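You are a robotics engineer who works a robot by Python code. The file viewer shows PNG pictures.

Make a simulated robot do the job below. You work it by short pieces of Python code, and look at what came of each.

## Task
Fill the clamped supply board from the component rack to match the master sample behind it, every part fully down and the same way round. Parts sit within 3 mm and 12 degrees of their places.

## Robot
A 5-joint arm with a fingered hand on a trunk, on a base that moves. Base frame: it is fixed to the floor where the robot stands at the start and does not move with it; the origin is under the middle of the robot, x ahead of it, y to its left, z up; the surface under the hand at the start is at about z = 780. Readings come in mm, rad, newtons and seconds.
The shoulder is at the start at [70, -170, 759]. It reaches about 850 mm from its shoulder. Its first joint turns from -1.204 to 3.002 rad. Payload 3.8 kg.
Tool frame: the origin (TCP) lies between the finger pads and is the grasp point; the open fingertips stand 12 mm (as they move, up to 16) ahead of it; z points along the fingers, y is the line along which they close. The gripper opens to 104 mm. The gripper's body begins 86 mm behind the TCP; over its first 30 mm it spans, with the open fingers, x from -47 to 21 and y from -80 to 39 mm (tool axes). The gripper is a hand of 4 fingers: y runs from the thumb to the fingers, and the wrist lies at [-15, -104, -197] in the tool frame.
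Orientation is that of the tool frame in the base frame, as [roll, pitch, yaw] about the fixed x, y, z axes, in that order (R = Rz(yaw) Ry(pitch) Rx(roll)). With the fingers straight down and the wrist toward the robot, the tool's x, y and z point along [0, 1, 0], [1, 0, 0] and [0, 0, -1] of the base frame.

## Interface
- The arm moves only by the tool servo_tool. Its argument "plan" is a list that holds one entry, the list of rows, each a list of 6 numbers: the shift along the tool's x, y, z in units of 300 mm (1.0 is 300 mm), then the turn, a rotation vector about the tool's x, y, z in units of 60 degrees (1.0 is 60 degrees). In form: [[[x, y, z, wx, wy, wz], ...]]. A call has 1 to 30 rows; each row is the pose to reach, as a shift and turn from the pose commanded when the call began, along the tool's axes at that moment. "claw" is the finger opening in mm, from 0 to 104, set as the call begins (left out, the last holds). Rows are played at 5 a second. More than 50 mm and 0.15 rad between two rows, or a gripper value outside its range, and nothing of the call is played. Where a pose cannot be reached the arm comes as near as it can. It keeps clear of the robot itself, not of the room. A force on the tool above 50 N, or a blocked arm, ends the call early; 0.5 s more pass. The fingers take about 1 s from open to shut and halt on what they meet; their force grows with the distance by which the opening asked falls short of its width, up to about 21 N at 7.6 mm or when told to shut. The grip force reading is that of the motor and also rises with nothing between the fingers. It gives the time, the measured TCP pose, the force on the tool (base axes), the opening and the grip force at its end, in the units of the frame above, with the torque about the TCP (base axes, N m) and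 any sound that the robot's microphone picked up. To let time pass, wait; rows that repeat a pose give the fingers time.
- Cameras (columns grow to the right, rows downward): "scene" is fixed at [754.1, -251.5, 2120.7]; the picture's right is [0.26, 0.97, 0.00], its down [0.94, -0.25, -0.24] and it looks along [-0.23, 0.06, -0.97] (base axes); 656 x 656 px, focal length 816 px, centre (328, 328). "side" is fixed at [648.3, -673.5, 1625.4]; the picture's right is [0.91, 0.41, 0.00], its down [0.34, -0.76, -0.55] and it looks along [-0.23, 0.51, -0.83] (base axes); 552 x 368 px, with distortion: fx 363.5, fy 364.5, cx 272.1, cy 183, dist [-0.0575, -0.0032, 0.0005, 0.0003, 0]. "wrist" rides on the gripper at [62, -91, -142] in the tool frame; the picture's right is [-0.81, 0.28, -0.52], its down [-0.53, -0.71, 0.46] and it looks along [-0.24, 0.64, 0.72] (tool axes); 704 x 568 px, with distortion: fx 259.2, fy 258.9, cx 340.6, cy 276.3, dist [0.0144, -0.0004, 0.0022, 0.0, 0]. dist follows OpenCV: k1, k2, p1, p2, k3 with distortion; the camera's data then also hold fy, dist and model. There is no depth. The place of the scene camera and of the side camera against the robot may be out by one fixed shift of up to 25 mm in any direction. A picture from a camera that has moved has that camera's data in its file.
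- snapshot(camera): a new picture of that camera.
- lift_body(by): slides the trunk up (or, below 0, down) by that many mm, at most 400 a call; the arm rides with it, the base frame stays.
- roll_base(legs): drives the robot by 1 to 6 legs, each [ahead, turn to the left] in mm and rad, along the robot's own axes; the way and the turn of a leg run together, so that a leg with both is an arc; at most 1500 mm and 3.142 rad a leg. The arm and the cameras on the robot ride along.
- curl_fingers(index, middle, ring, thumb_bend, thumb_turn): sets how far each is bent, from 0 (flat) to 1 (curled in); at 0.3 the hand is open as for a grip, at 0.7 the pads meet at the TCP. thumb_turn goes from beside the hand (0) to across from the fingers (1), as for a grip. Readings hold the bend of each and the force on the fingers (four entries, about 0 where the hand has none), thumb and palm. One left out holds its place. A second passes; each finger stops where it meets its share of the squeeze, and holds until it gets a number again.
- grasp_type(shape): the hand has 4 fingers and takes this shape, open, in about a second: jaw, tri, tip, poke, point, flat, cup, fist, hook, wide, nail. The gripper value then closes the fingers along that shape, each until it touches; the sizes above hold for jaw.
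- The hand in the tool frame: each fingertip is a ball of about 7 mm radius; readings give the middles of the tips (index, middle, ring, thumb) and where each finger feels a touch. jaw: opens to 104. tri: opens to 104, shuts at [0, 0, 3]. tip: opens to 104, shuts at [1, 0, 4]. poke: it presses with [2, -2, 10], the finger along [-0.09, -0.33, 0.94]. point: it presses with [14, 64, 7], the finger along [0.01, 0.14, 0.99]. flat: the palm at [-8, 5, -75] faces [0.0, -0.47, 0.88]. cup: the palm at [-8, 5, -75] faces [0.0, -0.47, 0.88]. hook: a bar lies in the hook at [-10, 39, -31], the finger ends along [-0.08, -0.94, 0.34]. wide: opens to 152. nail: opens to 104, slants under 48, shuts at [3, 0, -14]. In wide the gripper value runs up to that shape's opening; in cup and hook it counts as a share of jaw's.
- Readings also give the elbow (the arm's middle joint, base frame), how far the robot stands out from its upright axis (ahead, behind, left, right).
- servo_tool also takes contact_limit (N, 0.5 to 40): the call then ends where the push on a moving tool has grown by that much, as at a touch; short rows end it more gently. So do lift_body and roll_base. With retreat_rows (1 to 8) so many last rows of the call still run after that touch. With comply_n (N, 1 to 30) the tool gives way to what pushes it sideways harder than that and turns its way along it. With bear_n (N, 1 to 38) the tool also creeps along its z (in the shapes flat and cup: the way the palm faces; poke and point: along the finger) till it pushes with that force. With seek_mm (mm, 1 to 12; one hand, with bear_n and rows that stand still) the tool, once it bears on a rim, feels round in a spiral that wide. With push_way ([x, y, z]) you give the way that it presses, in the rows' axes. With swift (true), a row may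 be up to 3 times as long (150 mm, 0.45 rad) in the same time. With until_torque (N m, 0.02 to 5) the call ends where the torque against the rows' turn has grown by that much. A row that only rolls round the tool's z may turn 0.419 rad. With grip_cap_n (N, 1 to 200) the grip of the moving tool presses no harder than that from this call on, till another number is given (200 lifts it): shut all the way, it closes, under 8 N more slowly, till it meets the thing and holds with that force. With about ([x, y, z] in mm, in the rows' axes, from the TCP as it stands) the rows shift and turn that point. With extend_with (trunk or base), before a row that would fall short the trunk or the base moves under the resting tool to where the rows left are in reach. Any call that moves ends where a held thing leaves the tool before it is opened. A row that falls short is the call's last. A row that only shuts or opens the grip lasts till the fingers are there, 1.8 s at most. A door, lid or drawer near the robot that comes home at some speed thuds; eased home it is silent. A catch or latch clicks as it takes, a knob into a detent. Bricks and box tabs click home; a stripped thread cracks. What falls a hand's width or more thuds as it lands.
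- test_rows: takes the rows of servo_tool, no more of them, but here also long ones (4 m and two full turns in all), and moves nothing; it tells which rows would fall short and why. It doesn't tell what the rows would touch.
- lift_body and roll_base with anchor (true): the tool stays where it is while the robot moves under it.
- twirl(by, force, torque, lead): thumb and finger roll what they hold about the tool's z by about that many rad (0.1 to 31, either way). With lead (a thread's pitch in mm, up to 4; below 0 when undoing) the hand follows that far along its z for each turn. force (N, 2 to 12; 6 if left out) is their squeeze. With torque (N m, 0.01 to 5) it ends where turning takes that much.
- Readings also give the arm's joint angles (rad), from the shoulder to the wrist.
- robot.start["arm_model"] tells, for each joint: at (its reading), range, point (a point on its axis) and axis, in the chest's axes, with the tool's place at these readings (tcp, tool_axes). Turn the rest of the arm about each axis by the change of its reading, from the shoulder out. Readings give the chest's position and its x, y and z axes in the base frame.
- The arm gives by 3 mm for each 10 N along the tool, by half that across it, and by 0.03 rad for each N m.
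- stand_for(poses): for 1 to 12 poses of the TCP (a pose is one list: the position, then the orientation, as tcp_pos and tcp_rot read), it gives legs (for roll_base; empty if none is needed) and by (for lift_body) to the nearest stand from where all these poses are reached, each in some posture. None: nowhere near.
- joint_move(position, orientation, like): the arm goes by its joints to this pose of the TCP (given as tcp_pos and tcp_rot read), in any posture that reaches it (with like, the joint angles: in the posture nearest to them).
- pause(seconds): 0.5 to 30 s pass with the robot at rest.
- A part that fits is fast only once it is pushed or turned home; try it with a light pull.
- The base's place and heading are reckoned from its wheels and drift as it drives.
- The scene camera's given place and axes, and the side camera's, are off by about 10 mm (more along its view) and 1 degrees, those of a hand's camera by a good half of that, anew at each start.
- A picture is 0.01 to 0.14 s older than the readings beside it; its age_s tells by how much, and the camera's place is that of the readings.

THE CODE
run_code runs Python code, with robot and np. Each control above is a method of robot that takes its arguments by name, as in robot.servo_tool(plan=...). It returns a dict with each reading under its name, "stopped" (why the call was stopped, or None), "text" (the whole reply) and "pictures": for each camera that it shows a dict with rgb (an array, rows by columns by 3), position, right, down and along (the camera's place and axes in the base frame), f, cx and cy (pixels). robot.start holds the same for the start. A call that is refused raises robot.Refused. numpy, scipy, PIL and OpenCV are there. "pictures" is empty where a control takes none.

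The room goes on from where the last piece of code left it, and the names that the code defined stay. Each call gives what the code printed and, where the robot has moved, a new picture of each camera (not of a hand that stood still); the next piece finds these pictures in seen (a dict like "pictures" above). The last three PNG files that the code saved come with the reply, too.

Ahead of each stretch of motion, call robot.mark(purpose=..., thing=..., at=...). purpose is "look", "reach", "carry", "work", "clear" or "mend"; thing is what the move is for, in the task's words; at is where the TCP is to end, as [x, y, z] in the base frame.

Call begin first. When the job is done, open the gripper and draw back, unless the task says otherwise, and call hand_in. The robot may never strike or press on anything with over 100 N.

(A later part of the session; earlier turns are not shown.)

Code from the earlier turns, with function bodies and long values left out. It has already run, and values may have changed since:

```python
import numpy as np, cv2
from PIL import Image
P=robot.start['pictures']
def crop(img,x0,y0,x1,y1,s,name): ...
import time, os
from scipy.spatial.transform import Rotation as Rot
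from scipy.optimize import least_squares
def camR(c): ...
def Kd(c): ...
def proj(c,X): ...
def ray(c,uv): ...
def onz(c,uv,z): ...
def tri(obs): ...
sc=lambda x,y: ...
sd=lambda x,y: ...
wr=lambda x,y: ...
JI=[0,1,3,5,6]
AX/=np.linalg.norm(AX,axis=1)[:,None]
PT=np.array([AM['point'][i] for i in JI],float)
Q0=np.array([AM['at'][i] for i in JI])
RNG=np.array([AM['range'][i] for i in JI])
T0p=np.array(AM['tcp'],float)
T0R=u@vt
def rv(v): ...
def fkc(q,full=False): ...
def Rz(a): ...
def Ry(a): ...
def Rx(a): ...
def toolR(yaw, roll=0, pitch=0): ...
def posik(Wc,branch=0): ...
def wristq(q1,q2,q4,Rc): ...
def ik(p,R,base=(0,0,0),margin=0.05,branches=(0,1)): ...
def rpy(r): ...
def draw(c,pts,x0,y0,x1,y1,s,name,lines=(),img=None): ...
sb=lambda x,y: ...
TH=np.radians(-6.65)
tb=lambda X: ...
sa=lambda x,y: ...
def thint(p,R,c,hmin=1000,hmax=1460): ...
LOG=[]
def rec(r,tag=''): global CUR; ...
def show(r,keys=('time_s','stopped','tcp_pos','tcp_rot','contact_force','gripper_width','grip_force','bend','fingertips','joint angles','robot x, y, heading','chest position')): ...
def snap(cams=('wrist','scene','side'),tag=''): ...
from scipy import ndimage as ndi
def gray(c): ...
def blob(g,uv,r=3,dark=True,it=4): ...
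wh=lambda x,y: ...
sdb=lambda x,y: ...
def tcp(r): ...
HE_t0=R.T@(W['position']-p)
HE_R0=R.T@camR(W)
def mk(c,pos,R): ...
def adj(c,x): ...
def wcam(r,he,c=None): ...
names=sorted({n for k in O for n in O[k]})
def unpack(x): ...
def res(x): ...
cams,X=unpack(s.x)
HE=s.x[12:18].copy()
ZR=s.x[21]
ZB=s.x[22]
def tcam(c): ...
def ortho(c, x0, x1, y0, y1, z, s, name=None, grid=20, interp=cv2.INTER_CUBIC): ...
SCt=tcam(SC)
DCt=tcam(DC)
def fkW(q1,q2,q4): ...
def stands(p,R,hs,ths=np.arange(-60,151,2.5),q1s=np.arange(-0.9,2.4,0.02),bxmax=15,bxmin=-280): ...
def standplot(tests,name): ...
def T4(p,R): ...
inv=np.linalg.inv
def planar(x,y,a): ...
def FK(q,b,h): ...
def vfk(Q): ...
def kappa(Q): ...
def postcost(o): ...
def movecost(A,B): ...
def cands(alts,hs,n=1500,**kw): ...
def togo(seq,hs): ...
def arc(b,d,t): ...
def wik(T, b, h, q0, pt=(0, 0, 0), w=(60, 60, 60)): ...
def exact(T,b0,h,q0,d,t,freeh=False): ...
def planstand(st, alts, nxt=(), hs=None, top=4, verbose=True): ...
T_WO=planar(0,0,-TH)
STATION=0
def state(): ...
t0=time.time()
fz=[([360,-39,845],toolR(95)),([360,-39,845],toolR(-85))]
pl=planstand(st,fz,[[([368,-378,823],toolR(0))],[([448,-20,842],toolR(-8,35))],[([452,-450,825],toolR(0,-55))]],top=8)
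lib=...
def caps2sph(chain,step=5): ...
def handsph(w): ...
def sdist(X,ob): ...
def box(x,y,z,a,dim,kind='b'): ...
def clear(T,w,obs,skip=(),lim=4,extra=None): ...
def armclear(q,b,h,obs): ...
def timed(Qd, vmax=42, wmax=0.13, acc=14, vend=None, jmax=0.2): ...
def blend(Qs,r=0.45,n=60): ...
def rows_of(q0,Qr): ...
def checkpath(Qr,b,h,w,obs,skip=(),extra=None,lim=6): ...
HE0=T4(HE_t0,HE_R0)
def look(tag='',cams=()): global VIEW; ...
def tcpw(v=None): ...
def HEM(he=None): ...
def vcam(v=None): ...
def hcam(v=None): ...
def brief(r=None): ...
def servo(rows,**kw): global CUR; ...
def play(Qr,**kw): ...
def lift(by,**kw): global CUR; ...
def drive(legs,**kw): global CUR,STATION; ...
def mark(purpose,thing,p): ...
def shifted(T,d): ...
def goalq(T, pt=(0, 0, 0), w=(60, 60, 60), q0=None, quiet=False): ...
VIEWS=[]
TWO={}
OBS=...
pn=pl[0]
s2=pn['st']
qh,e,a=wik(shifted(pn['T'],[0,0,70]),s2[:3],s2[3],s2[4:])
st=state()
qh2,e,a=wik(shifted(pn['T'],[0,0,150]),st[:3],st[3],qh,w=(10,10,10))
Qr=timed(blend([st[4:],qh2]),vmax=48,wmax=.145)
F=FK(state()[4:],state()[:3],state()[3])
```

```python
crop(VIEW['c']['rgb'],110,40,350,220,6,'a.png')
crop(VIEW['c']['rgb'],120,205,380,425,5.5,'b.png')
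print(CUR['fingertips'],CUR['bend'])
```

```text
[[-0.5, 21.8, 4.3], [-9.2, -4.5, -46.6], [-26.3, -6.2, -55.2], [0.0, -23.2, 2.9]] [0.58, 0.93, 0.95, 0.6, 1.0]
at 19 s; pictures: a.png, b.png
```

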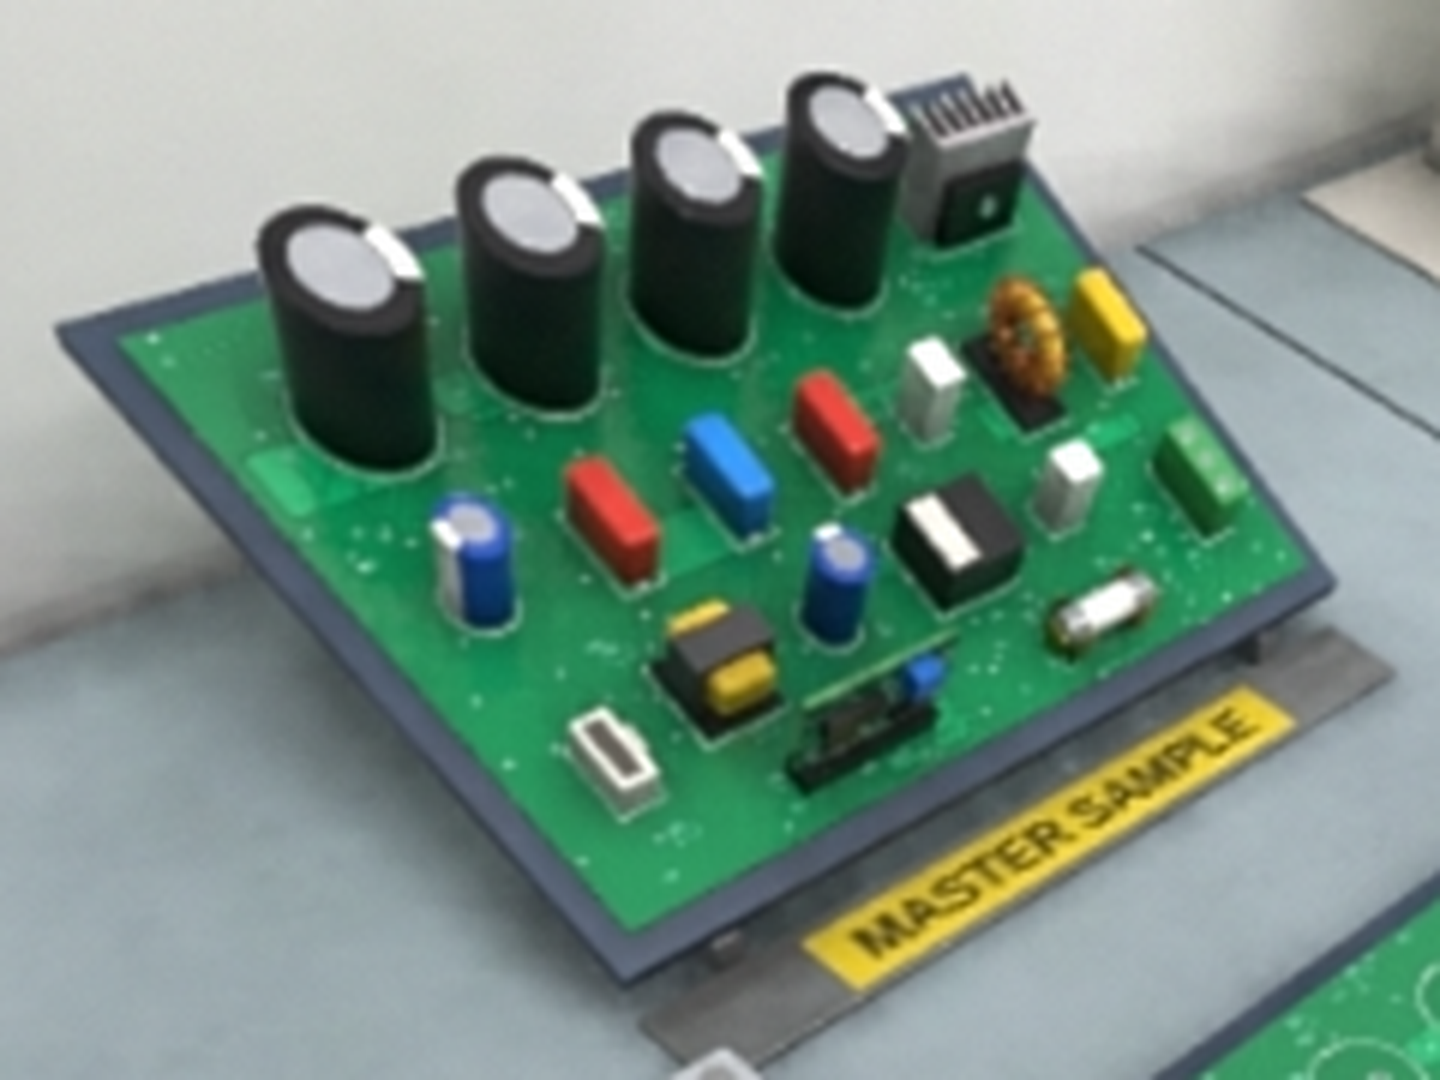

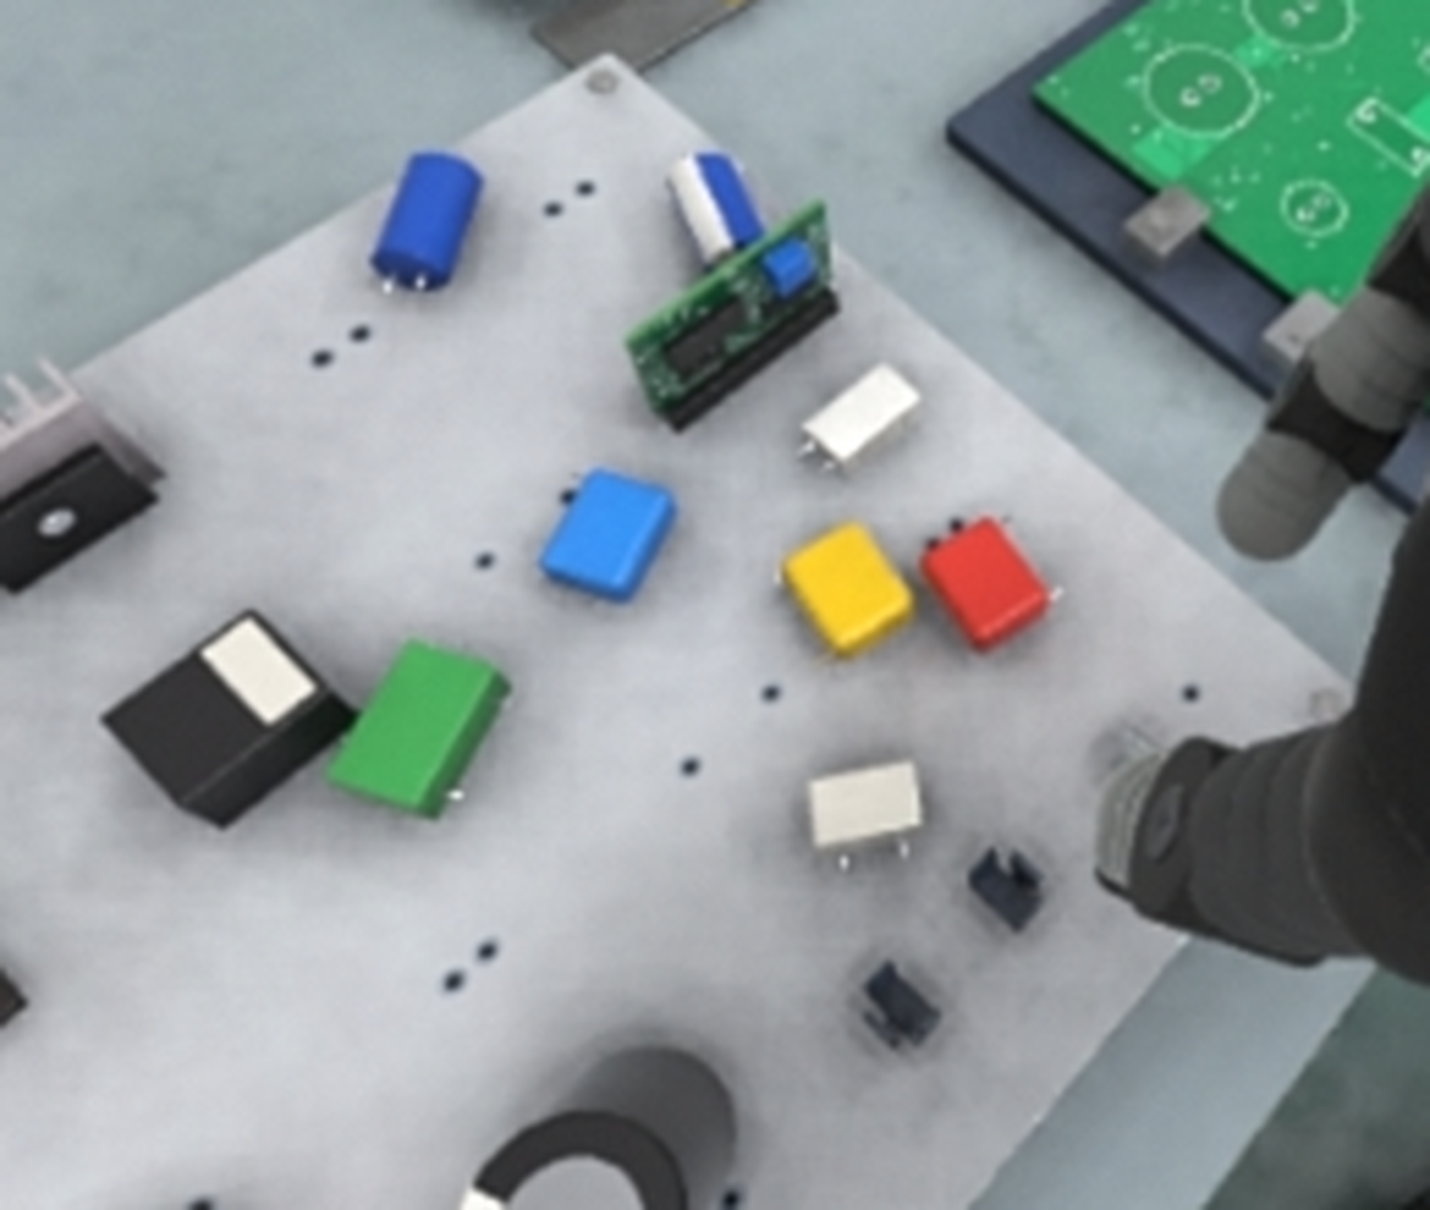

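```python
lib=r'''
def rect(c,g,x,y,z,R,px=0.25):
    ax=np.arange(-R,R+1e-6,px); XX,YY=np.meshgrid(x+ax,y+ax,indexing='ij')
    u=proj(c,np.c_[XX.ravel(),YY.ravel(),np.full(XX.size,z)]).reshape(*XX.shape,2).astype(np.float32)
    return cv2.remap(g,u[...,0],u[...,1],cv2.INTER_CUBIC,borderMode=cv2.BORDER_REPLICATE)
def jac2(c,X):
    u=proj(c,[X,X+[1,0,0],X+[0,1,0]]); return (u[1:]-u[0]).T
def templ(kind,J,px=0.25):
    R=4.0; ax=np.arange(-R-4,R+4+1e-6,px); XX,YY=np.meshgrid(ax,ax,indexing='ij'); r=np.hypot(XX,YY)
    t=-(r<1.6).astype(np.float32) if kind=='h' else ((r<RING[1])&(r>RING[0]))*1.0-0.6*(r<=RING[0])
    U=J[0,0]*XX+J[0,1]*YY;V=J[1,0]*XX+J[1,1]*YY; k=np.exp(-(U*U+V*V)/(2*0.75**2)); k/=k.sum()
    t=cv2.filter2D(t.astype(np.float32),-1,k.astype(np.float32)); n=int(4/px); return t[n:-n,n:-n].copy()
RING=[1.3,2.6]
PALM=np.array([(412,205),(430,183),(704,200),(704,568),(680,560),(640,475),(530,405),(475,325),(455,255),(415,240)])
def handmask(v,grow=3):
    m=np.zeros((568,704),np.uint8); cv2.fillPoly(m,[PALM],1); c=hcam(v); tp=v['tips']; hs=handsph(max(0,tp[0,1]-tp[3,1]-14))
    for k in ('index','thumb','middle'):
        s_=hs[k]; u=proj(c,s_[:,:3]); d=(s_[:,:3]-c['position'])@c['along']
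        for uu,dd,r in zip(u,d,s_[:,3]):
            if dd>30: cv2.circle(m,(int(uu[0]),int(uu[1])),int(r*259/dd*1.08+grow),1,-1)
    return m
def lmX(n): return np.array([*LM[n],ZR if n[0]=='h' else ZB])
def nccs(v,c,S_):
    g=gray(c); m=handmask(v) if 'tips' in v else np.zeros(g.shape,np.uint8); out={}
    for n in LM:
        X=lmX(n)
        if (X-c['position'])@c['along']<40: continue
        u=proj(c,X)[0]
        if not(6<u[0]<g.shape[1]-6 and 6<u[1]<g.shape[0]-6) or m[int(u[1]),int(u[0])]: continue
        J=jac2(c,X); sv=np.linalg.svd(J)[1]
        if sv[1]<0.33: continue
        out[n]=(cv2.matchTemplate(rect(c,g,X[0],X[1],X[2],S_+4),templ(n[0],J),cv2.TM_CCOEFF_NORMED),sv[1])
    return out
def relocate(v=None,S_=20,dth=2.0):
    # coarse search of the base's drift from the holes in view
    global T_WO
    v=v or VIEW; mp=nccs(v,vcam(v),S_)
    if not mp: print('no holes in view'); return
    cen=np.mean([LM[n] for n in mp],0); best=(-9,)
    for a in np.radians(np.arange(-dth,dth+.01,0.25)):
        acc=0
        for n,(m,_) in mp.items():
            d=(Rz(a)[:2,:2]-np.eye(2))@(np.array(LM[n])-cen); acc=acc+ndi.shift(np.clip(m,0,None)**3,-d/0.25,order=0)
        i=np.unravel_index(np.argmax(acc),acc.shape)
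        if acc[i]>best[0]: best=(acc[i],a,np.array(i)*0.25-S_)
    sc_,a,d=best; G=planar(*(cen+d),a)@planar(*(-cen),0)
    if v['station']==STATION: T_WO=inv(G)@T_WO
    else: TWO[v['station']]=inv(G)@TWO[v['station']]
    print(f'relocate score {sc_:.1f}/{len(mp)} shift',d,'deg',round(np.degrees(a),2))
def detect(v=None,S_=2.0,th=0.72,c=None):
    v=v or VIEW; c=c or vcam(v); o={}
    for n,(m,sv) in nccs(v,c,S_).items():
        i,j=np.unravel_index(np.argmax(m),m.shape)
        if m[i,j]<th or min(i,j)==0 or max(i,j)==len(m)-1: continue
        f=lambda a,b,c_:0.5*(a-c_)/(a-2*b+c_-1e-9)
        d=np.array([i+f(*m[i-1:i+2,j]),j+f(*m[i,j-1:j+2])])*0.25-S_
        o[n]=proj(c,lmX(n)+[*d,0])[0]
    v['obs']=o; return o
def bundle(verbose=True,last=None):
    global HE,ZR,ZB,T_WO,SCt,DCt,FIXX
    vs=[v for v in VIEWS if len(v.get('obs',{}))>0 or v.get('tipobs')]; names=list(LM); ix={n:i for i,n in enumerate(names)}
    sts=list(range(1,STATION+1)); Ts={k:(T_WO if k==STATION else TWO[k]) for k in range(STATION+1)}
    isr=np.array([n[0]=='h' for n in names]); ns=3*len(sts); nv=len(vs)
    def un(x):
        Tn={0:Ts[0]}
        for j,k in enumerate(sts): a=x[20+3*j:23+3*j]; Tn[k]=planar(a[0],a[1],a[2]*1e-3)@Ts[k]
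        L=np.c_[x[20+ns:20+ns+2*len(names)].reshape(-1,2),np.where(isr,x[6],x[7])]
        return Tn,L,adj(FIX0[0],x[8:14]),adj(FIX0[1],x[14:20]),x[20+ns+2*len(names):].reshape(-1,6)
    pre=[([ix[n] for n in v['obs']],np.array(list(v['obs'].values())).reshape(-1,2)) for v in vs]
    pf=[([ix[n] for n in o],np.array(list(o.values()))) for o in FOBS]
    def f(x,parts=False):
        Tn,L,c1,c2,e=un(x); H_=HEM(x[:6]); o=[]
        for v,(i,u),ee in zip(vs,pre,e):
            T=Tn[v['station']]@v['To']@T4(ee[:3],rv(ee[3:]*1e-3))@H_
            o.append(((proj(mk(v['c'],T[:3,3],T[:3,:3]),L[i])-u)/0.2).ravel() if len(i) else np.zeros(0))
        for c,(i,u) in zip((c1,c2),pf): o.append(((proj(c,L[i])-u)/0.25).ravel())
        if parts: return o
        for k in sts:
            Bo=BASEO.get(k,np.eye(4)); D=inv(Tn[k-1]@Bo)@Tn[k]@Bo; o.append([D[0,3]/5,D[1,3]/5,np.arctan2(D[1,0],D[0,0])/0.012])
        ch=mk(vs[0]['c'],H_[:3,3],H_[:3,:3])
        for X,u,sg in TIPOBS: o.append((proj(ch,X)[0]-u)/sg)
        o+=[x[:6]/[3,3,3,6,6,6],x[8:20]/np.tile([8,8,8,12,12,12],2),(x[20+ns:20+ns+2*len(names)]-LM0)/20,(e/[.15,.15,.15,.6,.6,.6]).ravel()]
        for X,zz,sg in ZOBS: o.append([(x[6 if X=='r' else 7]-zz)/sg])
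        return np.concatenate(o)
    LM0=np.array([LM[n] for n in names]).ravel()
    x0=np.r_[HE,ZR,ZB,FIXX,np.zeros(ns),LM0,np.zeros(6*nv)]
    # sparsity
    import scipy.sparse as sp
    r0=f(x0); Sp=sp.lil_matrix((len(r0),len(x0)),dtype=int); row=0; oL=20+ns; oE=oL+2*len(names)
    for k,(v,(i,u)) in enumerate(zip(vs,pre)):
        for j in i:
            Sp[row:row+2,:8]=1; Sp[row:row+2,oL+2*j:oL+2*j+2]=1; Sp[row:row+2,oE+6*k:oE+6*k+6]=1
            if v['station']>0: Sp[row:row+2,20+3*(v['station']-1):20+3*v['station']]=1
            row+=2
    for k,(i,u) in enumerate(pf):
        for j in i: Sp[row:row+2,6:8]=1; Sp[row:row+2,8+6*k:14+6*k]=1; Sp[row:row+2,oL+2*j:oL+2*j+2]=1; row+=2
    for k in sts: Sp[row:row+3,20+3*max(0,k-2):20+3*k]=1; row+=3
    for _ in TIPOBS: Sp[row:row+2,:6]=1; row+=2
    for j in list(range(6))+list(range(8,20))+list(range(oL,len(x0))): Sp[row,j]=1; row+=1
    Sp[row:,6:8]=1
    from scipy.optimize._numdiff import approx_derivative,group_columns
    Sp=Sp.tocsr(); gr=group_columns(Sp); x=x0.copy()
    for it in range(6):
        r=f(x); J=approx_derivative(f,x,method='2-point',abs_step=1e-4,sparsity=(Sp,gr),f0=r).tocsr(); w=1/(1+(r/2.5)**2)
        A=(J.T@sp.diags(w)@J).toarray(); dx=-np.linalg.solve(A+1e-9*np.eye(len(x)),J.T@(w*r)); x+=dx
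        if np.abs(dx).max()<0.01: break
    Tn,L,SCt,DCt,e=un(x); HE=x[:6].copy(); ZR,ZB=x[6],x[7]; FIXX=x[8:20].copy()
    for n,p in zip(names,L): LM[n]=p[:2].copy()
    for k in sts:
        if k==STATION: T_WO=Tn[k]
        else: TWO[k]=Tn[k]
    if verbose:
        sd_=np.sqrt(np.diag(np.linalg.inv(A))); o=f(x,True)
        print('HE',HE.round(2),'+-',sd_[:6].round(2),f'ZR {ZR:.2f}+-{sd_[6]:.2f} ZB {ZB:.2f}+-{sd_[7]:.2f}')
        print('views',[(v['i'],len(r)//2,round(float(np.sqrt(np.mean(r**2))*.2),2) if len(r) else 0) for v,r in zip(vs,o)][-8:],'fixed',[round(float(np.sqrt(np.mean(r**2))*.25),2) for r in o[-2:]],'pose slack',np.abs(e).max(0).round(2))
'''
open('lib3.py','w').write(lib); exec(lib)
LM={n:tb(x)[0][:2] for n,x in zip(names,X) if n[0]=='h'}
LM.update(h14=[372.8,-57.5],h15=[443,-50],h16=[443,-42.5],h17=[372.7,209],h18=[372.7,79],h19=[442.7,158.3])
BH=dict(c4=[(508.2,-216.6),(508.2,-226.6)],c3=[(508.2,-269.8),(508.2,-279.8)],c2=[(508.5,-323),(508.5,-333)],c1=[(508.7,-375.4),(508.7,-385.4)],sink=[(502.3,-424),(502.3,-449),(515.7,-436.5)],
 el2=[(452,-208),(452,-216)],red2=[(463.6,-254.8),(441,-254.8)],blue=[(463.6,-295),(441,-295)],red1=[(464,-335),(441.3,-335)],whB=[(456.2,-372),(448.8,-372)],choke=[(465,-412),(441,-412)],yel=[(464.4,-450.5),(441.7,-450.5)],
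 conn=[(401,-209.5),(388.5,-209.5)],trafo=[(395,-243),(413,-261.3)],el1=[(412,-297.3),(404,-297.3)],relay=[(408.8,-336.5),(416.3,-357.8),(400.6,-358)],whA=[(408.7,-389.2),(408.7,-396.8)],term=[(405.2,-445.2),(384.8,-445.2)])
for k,v in BH.items():
    for j,p in enumerate(v): LM[f'b_{k}_{j}']=np.array(p)
FIX0=[SCt,DCt]; FIXX=np.zeros(12); TIPOBS=[]; ZOBS=[]
BASEO={1:planar(*CUR['robot x, y, heading'])}
FOBS=[detect({},2.0,0.6,c=SCt),detect({'a':1},2.0,0.6,c=DCt)] if False else [None,None]
va={'f':1}; FOBS[0]=detect(va,2.0,0.6,c=SCt); vb={'f':1}; FOBS[1]=detect(vb,2.5,0.6,c=DCt)
print([len(o) for o in FOBS])
for v in VIEWS[:2]: print(list(detect(v,2.5)))
relocate(); print(list(detect(VIEW,3.5)))
bundle()
for v in (VIEWS[0],VIEWS[1],VIEW): detect(v)
bundle()
c=vcam(); im=draw(c,[lmX(n) for n in VIEW['obs']],100,140,500,540,3,None); m=cv2.resize(handmask(VIEW)[140:540,100:500],(1200,1200)); im[cv2.Canny(m*255,50,100)>0]=(255,255,0); Image.fromarray(im).save('a.png')
```

```text
[41, 31]
['h10', 'h11', 'h6']
['h12', 'h7', 'h8', 'h15', 'h17', 'h19', 'b_el2_0']
relocate score 8.3/33 shift [  5.5  -18.75] deg -2.0
['h1', 'h10', 'h11', 'h12', 'h13', 'h2', 'h3', 'h4', 'h5', 'h6', 'h7', 'h8', 'h9', 'h14', 'h15', 'h18', 'b_c4_0', 'b_c4_1', 'b_c3_0', 'b_c3_1', 'b_c2_0', 'b_c2_1', 'b_el2_0', 'b_el2_1', 'b_red2_0', 'b_red2_1', 'b_blue_0', 'b_blue_1', 'b_red1_0']
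HE [-1.29  0.71 -0.81  8.74 -4.71 -2.24] +- [1.41 1.85 2.66 1.15 1.11 3.47] ZR 838.41+-2.84 ZB 812.39+-2.96
views [(0, 3, 0.06), (1, 7, 0.12), (3, 29, 0.09)] fixed [0.11, 0.24] pose slack [0.02 0.04 0.01 0.37 0.07 0.11]
HE [-1.24  0.1  -0.28  7.71 -5.02 -5.42] +- [1.37 1.82 2.63 1.07 1.06 3.35] ZR 838.23+-2.75 ZB 812.52+-2.85
views [(0, 3, 0.08), (1, 26, 0.09), (3, 27, 0.09)] fixed [0.1, 0.25] pose slack [0.06 0.08 0.01 0.83 0.16 0.18]
at 19 s; pictures: a.png
```

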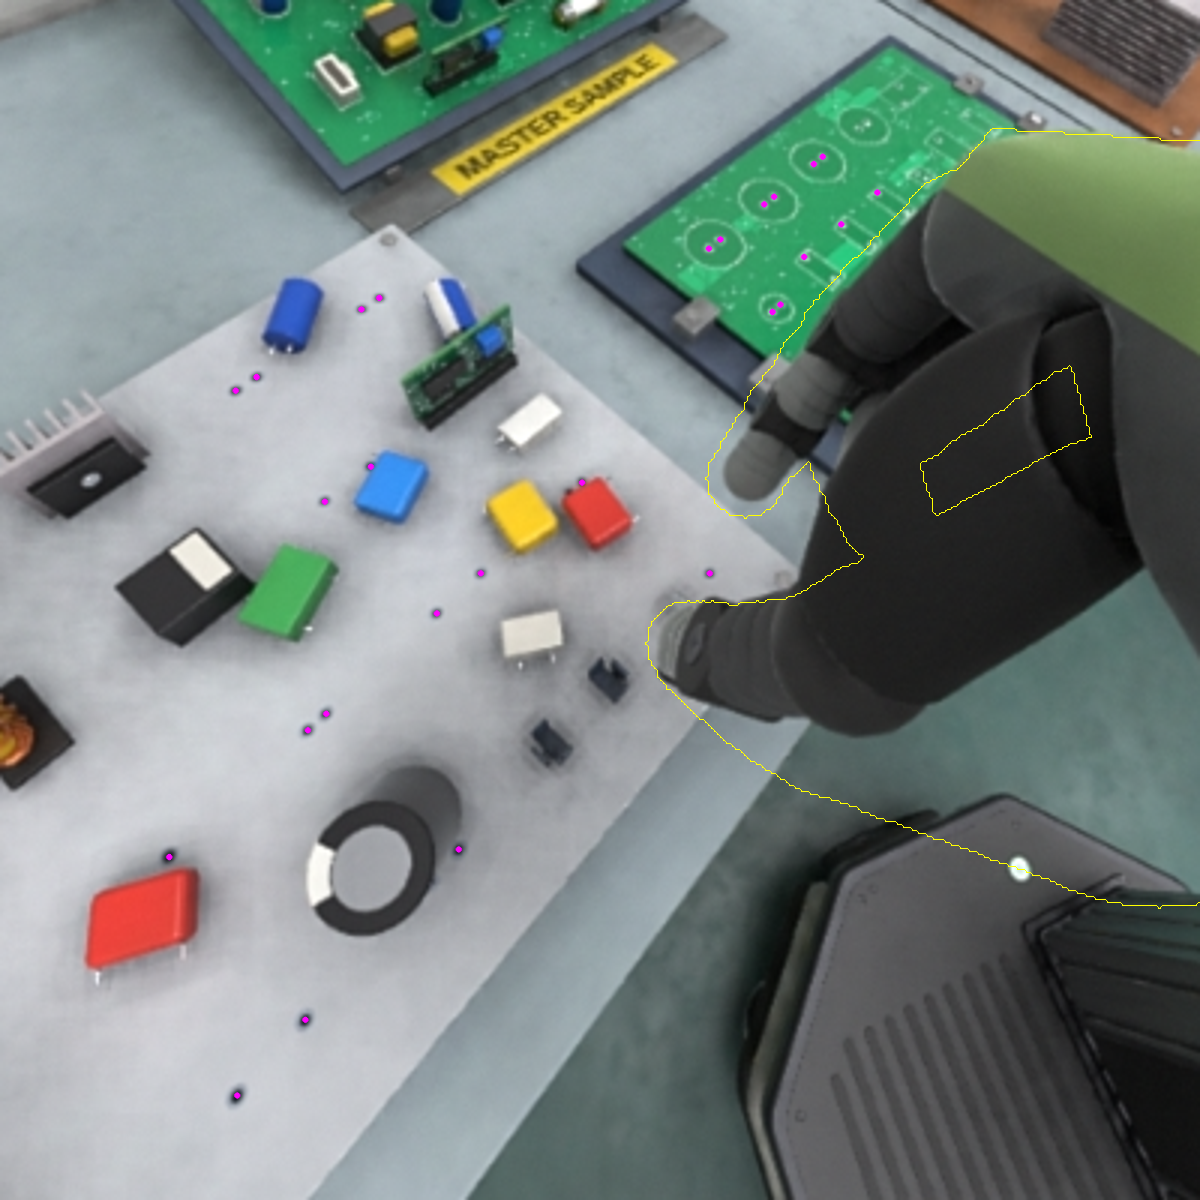

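```python
def edgefit_circle(v,X,r0=6.6,arc_=(60,260)):
    c=hcam(v); g=ndi.gaussian_filter(gray(c),0.5); u0=proj(c,X)[0]; d=(X-c['position'])@c['along']; R=r0*259/d
    for it in range(3):
        pts=[]
        for a in np.radians(np.arange(*arc_,8)):
            n=np.array([np.cos(a),np.sin(a)]); s_=np.arange(R-4,R+4,0.1); val=ndi.map_coordinates(g,[u0[1]+s_*n[1],u0[0]+s_*n[0]],order=3)
            pts.append(u0+n*s_[np.argmax(np.gradient(val))])
        pts=np.array(pts); s2_=least_squares(lambda x:np.hypot(*(pts-x[:2]).T)-x[2],[*u0,R],loss='soft_l1',f_scale=0.2); u0=s2_.x[:2];R=s2_.x[2]
    return u0,R*d/259,np.std(s2_.fun),proj(c,X)[0]
for v,k in ((VIEWS[0],0),(VIEWS[0],1),(VIEWS[1],0),(VIEWS[2],0),(VIEWS[3],0)): print(v['i'],v['tips'][k],edgefit_circle(v,v['tips'][k],arc_=(50,215)))
print(T_WO@BASEO[1],np.degrees(state()[2]))
a=draw(hcam(VIEWS[3]),VIEWS[3]['tips'],300,260,400,380,7,None); b=draw(hcam(VIEWS[1]),VIEWS[1]['tips'],330,200,430,320,7,None)
Image.fromarray(np.concatenate([a,b],1)).save('a.png')
```

```text
0 [ 6.1 57.3  3.7] (array([350.178, 269.534]), np.float64(3.534207722705075), np.float64(1.2202205840425668), array([353.268, 263.338]))
0 [-10.5  58.6   4. ] (array([373.542, 269.127]), np.float64(7.05119064182115), np.float64(0.06899571587366751), array([369.025, 273.274]))
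1 [ 0.4 57.9  1.6] (array([363.189, 260.722]), np.float64(7.064251795655066), np.float64(0.11025038365566386), array([360.323, 265.417]))
2 [ 0.4 57.9  1.6] (array([363.018, 260.732]), np.float64(7.131710462790008), np.float64(1.0887687831723873), array([360.323, 265.417]))
3 [-0.5 21.8  4.3] (array([350.159, 297.077]), np.float64(7.118774802023142), np.float64(0.06508087912739363), array([347.82 , 300.935]))
[[   0.476   -0.879    0.    -130.667]
 [   0.879    0.476    0.     -86.435]
 [   0.       0.       1.       0.   ]
 [   0.       0.       0.       1.   ]] 61.54703495030716
at 19 s; pictures: a.png
```

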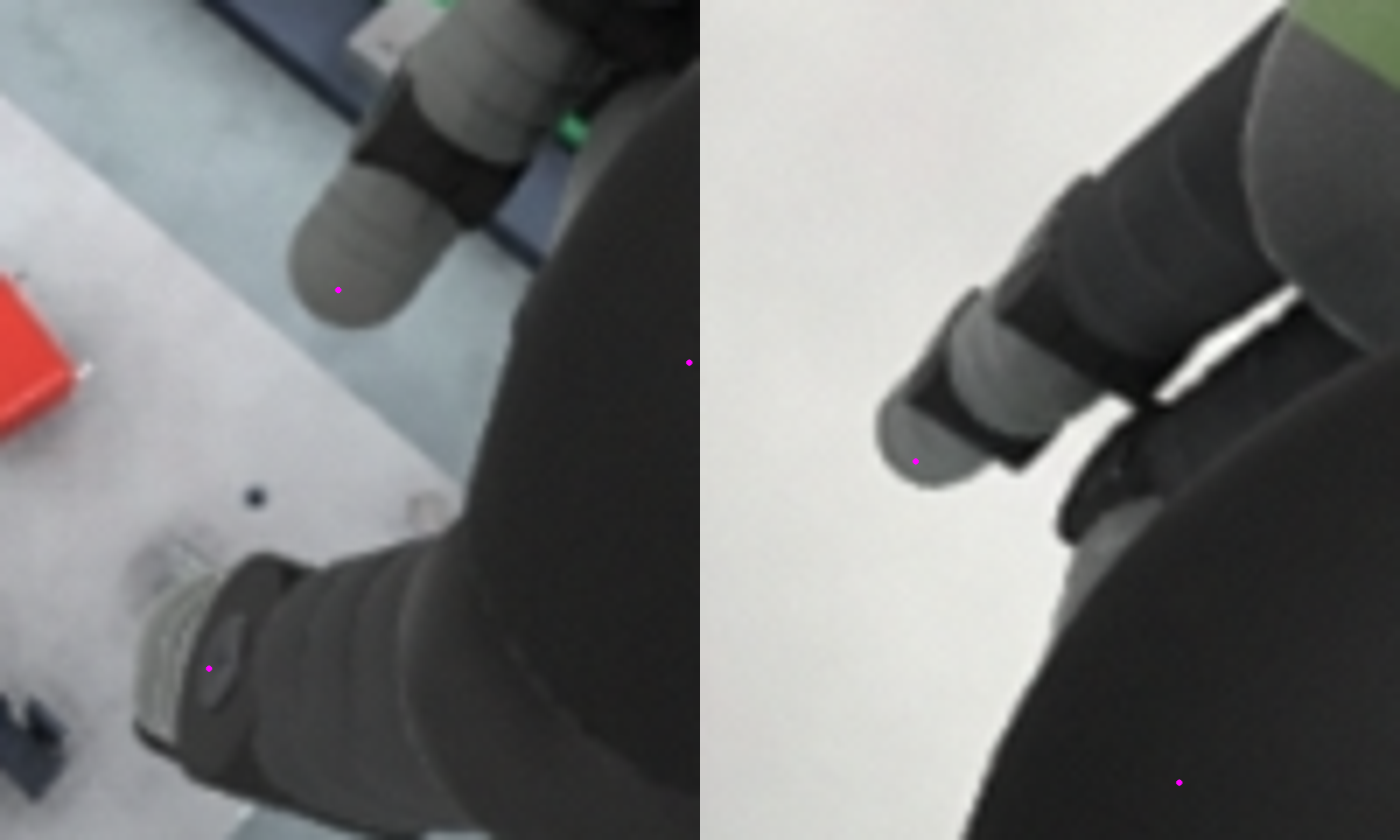

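```python
for v,k in ((VIEWS[0],1),(VIEWS[1],0),(VIEWS[3],0)):
    TIPOBS.append((v['tips'][k].copy(),edgefit_circle(v,v['tips'][k],arc_=(50,215))[0],0.5 if k==0 else 1.0))
lib=open('lib3.py').read().replace('x[:6]/[3,3,3,6,6,6]','x[:6]/[4,4,5,8,8,8]').replace('D[0,3]/5,D[1,3]/5,np.arctan2(D[1,0],D[0,0])/0.012','D[0,3]/8,D[1,3]/8,np.arctan2(D[1,0],D[0,0])/0.03').replace('def relocate(v=None,S_=20,dth=2.0)','def relocate(v=None,S_=36,dth=4.0)')
open('lib3.py','w').write(lib); exec(lib)
bundle(); print(detect(VIEWS[0],4).keys()); bundle()
print([(proj(hcam(),X)[0]-u).round(1) for X,u,_ in TIPOBS])
print({n:LM[n].round(1).tolist() for n in ('h1','h14','h8','b_c4_0','b_term_0')})
# fuse ends from the overhead picture
im=ortho(SCt,330,400,-75,-5,ZR+4.5,12,'a.png',grid=10)
```

```text
HE [-2.94  0.09  5.57  8.1  -5.13 -7.34] +- [0.73 1.34 1.43 1.05 1.06 3.5 ] ZR 832.24+-2.06 ZB 806.51+-2.18
views [(0, 3, 0.08), (1, 26, 0.09), (3, 27, 0.09)] fixed [0.1, 0.24] pose slack [0.06 0.07 0.01 0.66 0.16 0.15]
dict_keys(['h10', 'h11', 'h6'])
HE [-3.22  0.43  5.96  8.24 -5.3  -8.26] +- [0.73 1.33 1.43 1.04 1.06 3.51] ZR 831.61+-2.05 ZB 805.87+-2.17
views [(0, 3, 0.07), (1, 26, 0.08), (3, 27, 0.09)] fixed [0.1, 0.24] pose slack [0.05 0.07 0.01 0.63 0.16 0.14]
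[array([-1.6,  0. ]), array([-0.1,  0.2]), array([ 0.3, -0.2])]
{'h1': [586.0, -54.2], 'h14': [376.2, -63.1], 'h8': [373.5, 154.5], 'b_c4_0': [511.0, -219.5], 'b_term_0': [410.1, -449.5]}
at 19 s; pictures: a.png
```

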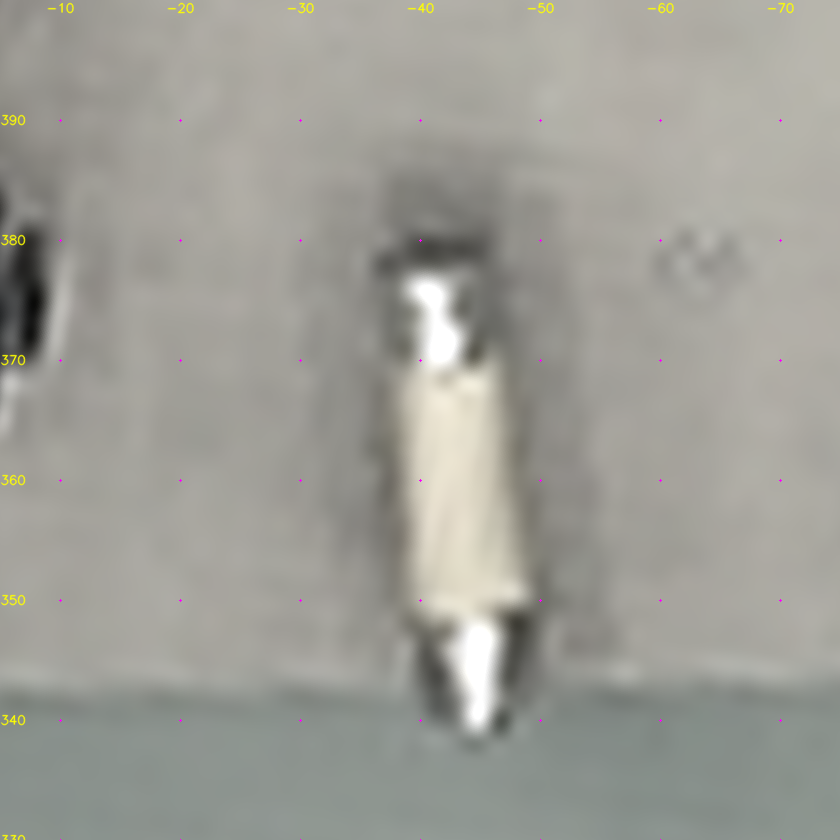

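```python
NOM={f'b_{k}_{j}':np.array(p) for k,v in BH.items() for j,p in enumerate(v)}
def regauge():
    global T_WO,SCt,DCt
    ns=[n for n in NOM]; A=np.array([LM[n] for n in ns]);B=np.array([NOM[n] for n in ns]); a,b=A-A.mean(0),B-B.mean(0)
    th=np.arctan2((a[:,0]*b[:,1]-a[:,1]*b[:,0]).sum(),(a*b).sum()); G=planar(*B.mean(0),th)@planar(*(-A.mean(0)),0)
    for n in LM: LM[n]=(G@np.r_[LM[n],0,1])[:2]
    T_WO=G@T_WO
    for k in TWO: TWO[k]=G@TWO[k]
    f=lambda c:mk(c,(G@np.r_[c['position'],1])[:3],G[:3,:3]@camR(c))
    SCt,DCt=f(SCt),f(DCt); FIX0[0],FIX0[1]=f(FIX0[0]),f(FIX0[1]); FIXX[:3]=G[:3,:3]@FIXX[:3];FIXX[6:9]=G[:3,:3]@FIXX[6:9]
    return G
def calib(**kw): bundle(**kw); return regauge()
G=regauge(); fc=(G@[359.3,-43.2,0,1])[:2]; fh=6+np.degrees(np.arctan2(G[1,0],G[0,0])); print(fc,fh)
print({n:LM[n].round(1).tolist() for n in LM if n[0]=='h'})
TG=T4([*fc,ZR+10.8],toolR(fh-90))
st=state(); print(st)
qg=goalq(TG); print([(round(h),q.round(2)) for h,q in ik(TG[:3,3],TG[:3,:3],st[:3],margin=0)])
qh=goalq(shifted(TG,[0,0,45]),w=(30,30,30))
```

```text
[357.321 -38.871] 5.615082694175031
{'h1': [583.9, -51.4], 'h10': [443.2, 79.0], 'h11': [443.3, 86.5], 'h12': [443.7, 6.6], 'h13': [443.5, 29.0], 'h2': [583.9, -41.3], 'h3': [583.5, 13.5], 'h4': [583.5, 23.6], 'h5': [513.4, 6.9], 'h6': [513.3, 29.5], 'h7': [373.0, 136.2], 'h8': [372.8, 158.7], 'h9': [442.8, 137.9], 'h14': [374.1, -58.9], 'h15': [443.6, -50.7], 'h16': [441.0, -38.7], 'h17': [372.6, 207.7], 'h18': [373.4, 76.5], 'h19': [442.9, 157.8]}
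[-130.824  -82.872    1.067 1438.5     -0.349    0.599    2.187   -1.972    2.571]
goal err [-0.  0. -0.] deg [-0.4 -0.3  0.2] q [-0.06  0.4   1.4  -1.87  2.45]
[(1451, array([-0.04,  0.39,  1.35, -1.83,  2.45]))]
goal err [ 0.  0. -0.] deg [-1.  -2.5  1.6] q [-0.11  0.44  1.6  -2.01  2.45]
at 19 s; pictures: none, as the robot has not moved
```

```python
lib=open('lib1.py').read().replace("np.clip(q0,RNG[:,0]+1e-3,RNG[:,1]-1e-3),bounds=(RNG[:,0],RNG[:,1])","np.clip(q0,RNG[:,0]+.031,RNG[:,1]-.031),bounds=(RNG[:,0]+.03,RNG[:,1]-.03)"); open('lib1.py','w').write(lib); exec(lib)
qh=goalq(shifted(TG,[0,0,40]),w=(30,30,30)); st=state()
Qr=timed(blend([st[4:],qh])); print(len(Qr),checkpath(Qr,st[:3],st[3],30,OBS))
play(Qr,claw=26); look('fuse hover'); print(len(detect(VIEW,3))); 
TIPOBS.append((VIEW['tips'][0].copy(),edgefit_circle(VIEW,VIEW['tips'][0],arc_=(50,215))[0],0.5))
G=calib(); fc=(G@[*fc,0,1])[:2]
def cyl(T,r,h,n=24):
    a=np.linspace(0,2*np.pi,n+1); f=lambda z:np.c_[r*np.cos(a),r*np.sin(a),np.full(n+1,z)]@T[:3,:3].T+T[:3,3]
    return [f(0),f(h)]
Tf=T4([*fc,ZR+4.5],Rz(np.radians(fh))@Ry(np.pi/2)); Tf[:3,3]-=20*Tf[:3,2]
draw(vcam(),[],270,270,400,400,7,'a.png',lines=cyl(Tf,4.5,40));
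```

```text
goal err [ 0.  0. -0.] deg [-0.1 -2.9  2.1] q [-0.12  0.44  1.6  -1.98  2.46]
7 ({}, (131, 'capD'))
t=20.7 stop=None tcp [356.9 -41.2 880.7] F [0.6, -0.5, 0.2] w 23.6 g 0.0 h 1437.5 q [-0.12  0.44  1.59 -1.98  2.46] 
10
HE [-4.6   4.48 10.33  7.17 -4.77 -6.18] +- [0.37 0.48 0.57 1.11 0.99 2.6 ] ZR 825.72+-0.72 ZB 800.00+-0.82
views [(0, 3, 0.07), (1, 26, 0.09), (3, 27, 0.09), (4, 10, 0.07)] fixed [0.11, 0.24] pose slack [0.1  0.09 0.03 1.48 0.4  0.31]
at 21 s; pictures: scene, wrist, side, a.png
```

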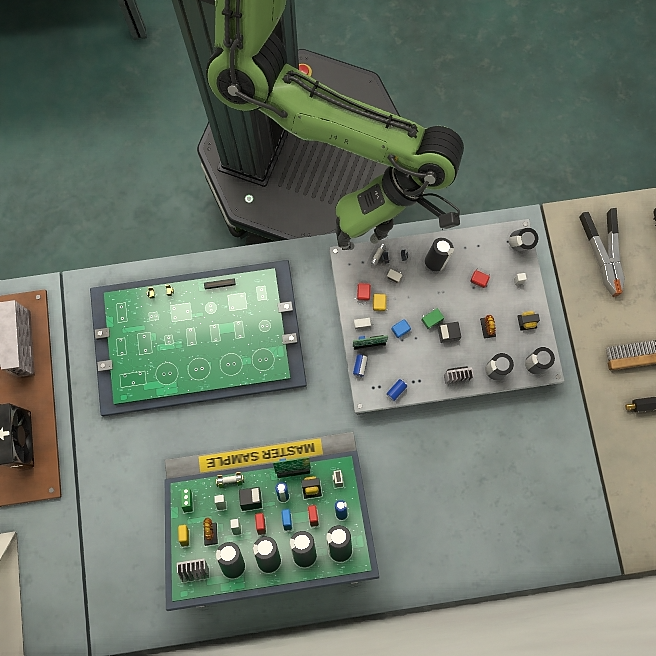

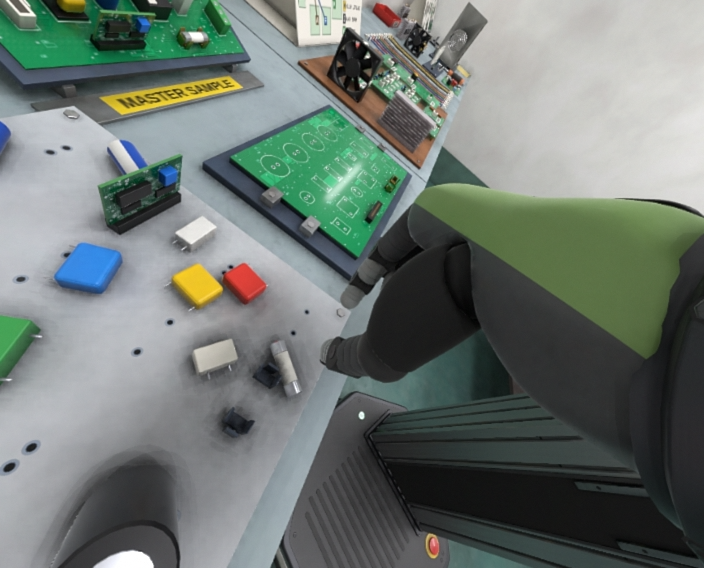

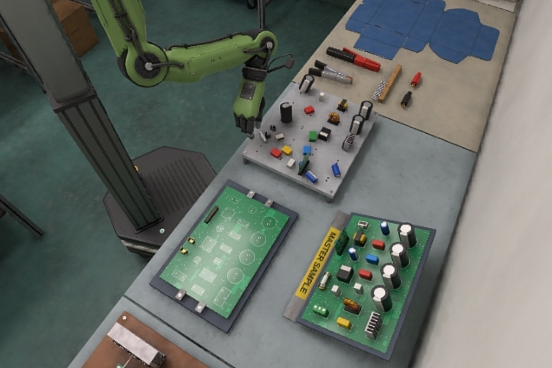

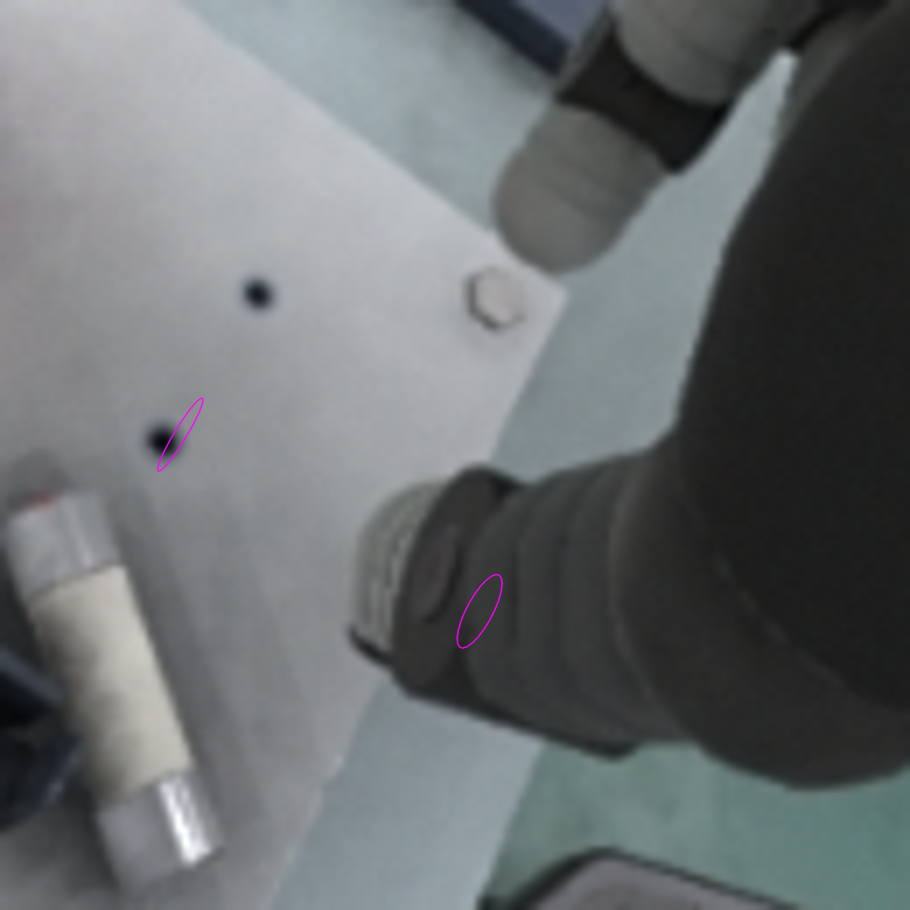

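```python
def scene_now(n=1):
    return np.mean([robot.snapshot(camera='scene')['pictures']['scene']['rgb'].astype(float) for _ in range(n)],0).round().astype(np.uint8)
def withimg(c,im): d=dict(c); d['rgb']=im; return d
ims=[P['scene']['rgb'],VIEWS[3]['scene']['rgb'],seen['scene']['rgb'],scene_now()]
o=[ortho(withimg(SCt,im),335,625,-95,70,ZR+5,2.4,None,grid=0) for im in ims]
Image.fromarray(np.concatenate(o,1)).save('a.png')
look('fuse hover2'); crop(VIEW['c']['rgb'],150,200,370,450,5,'b.png')
```

```text
at 21 s; pictures: a.png, b.png
```

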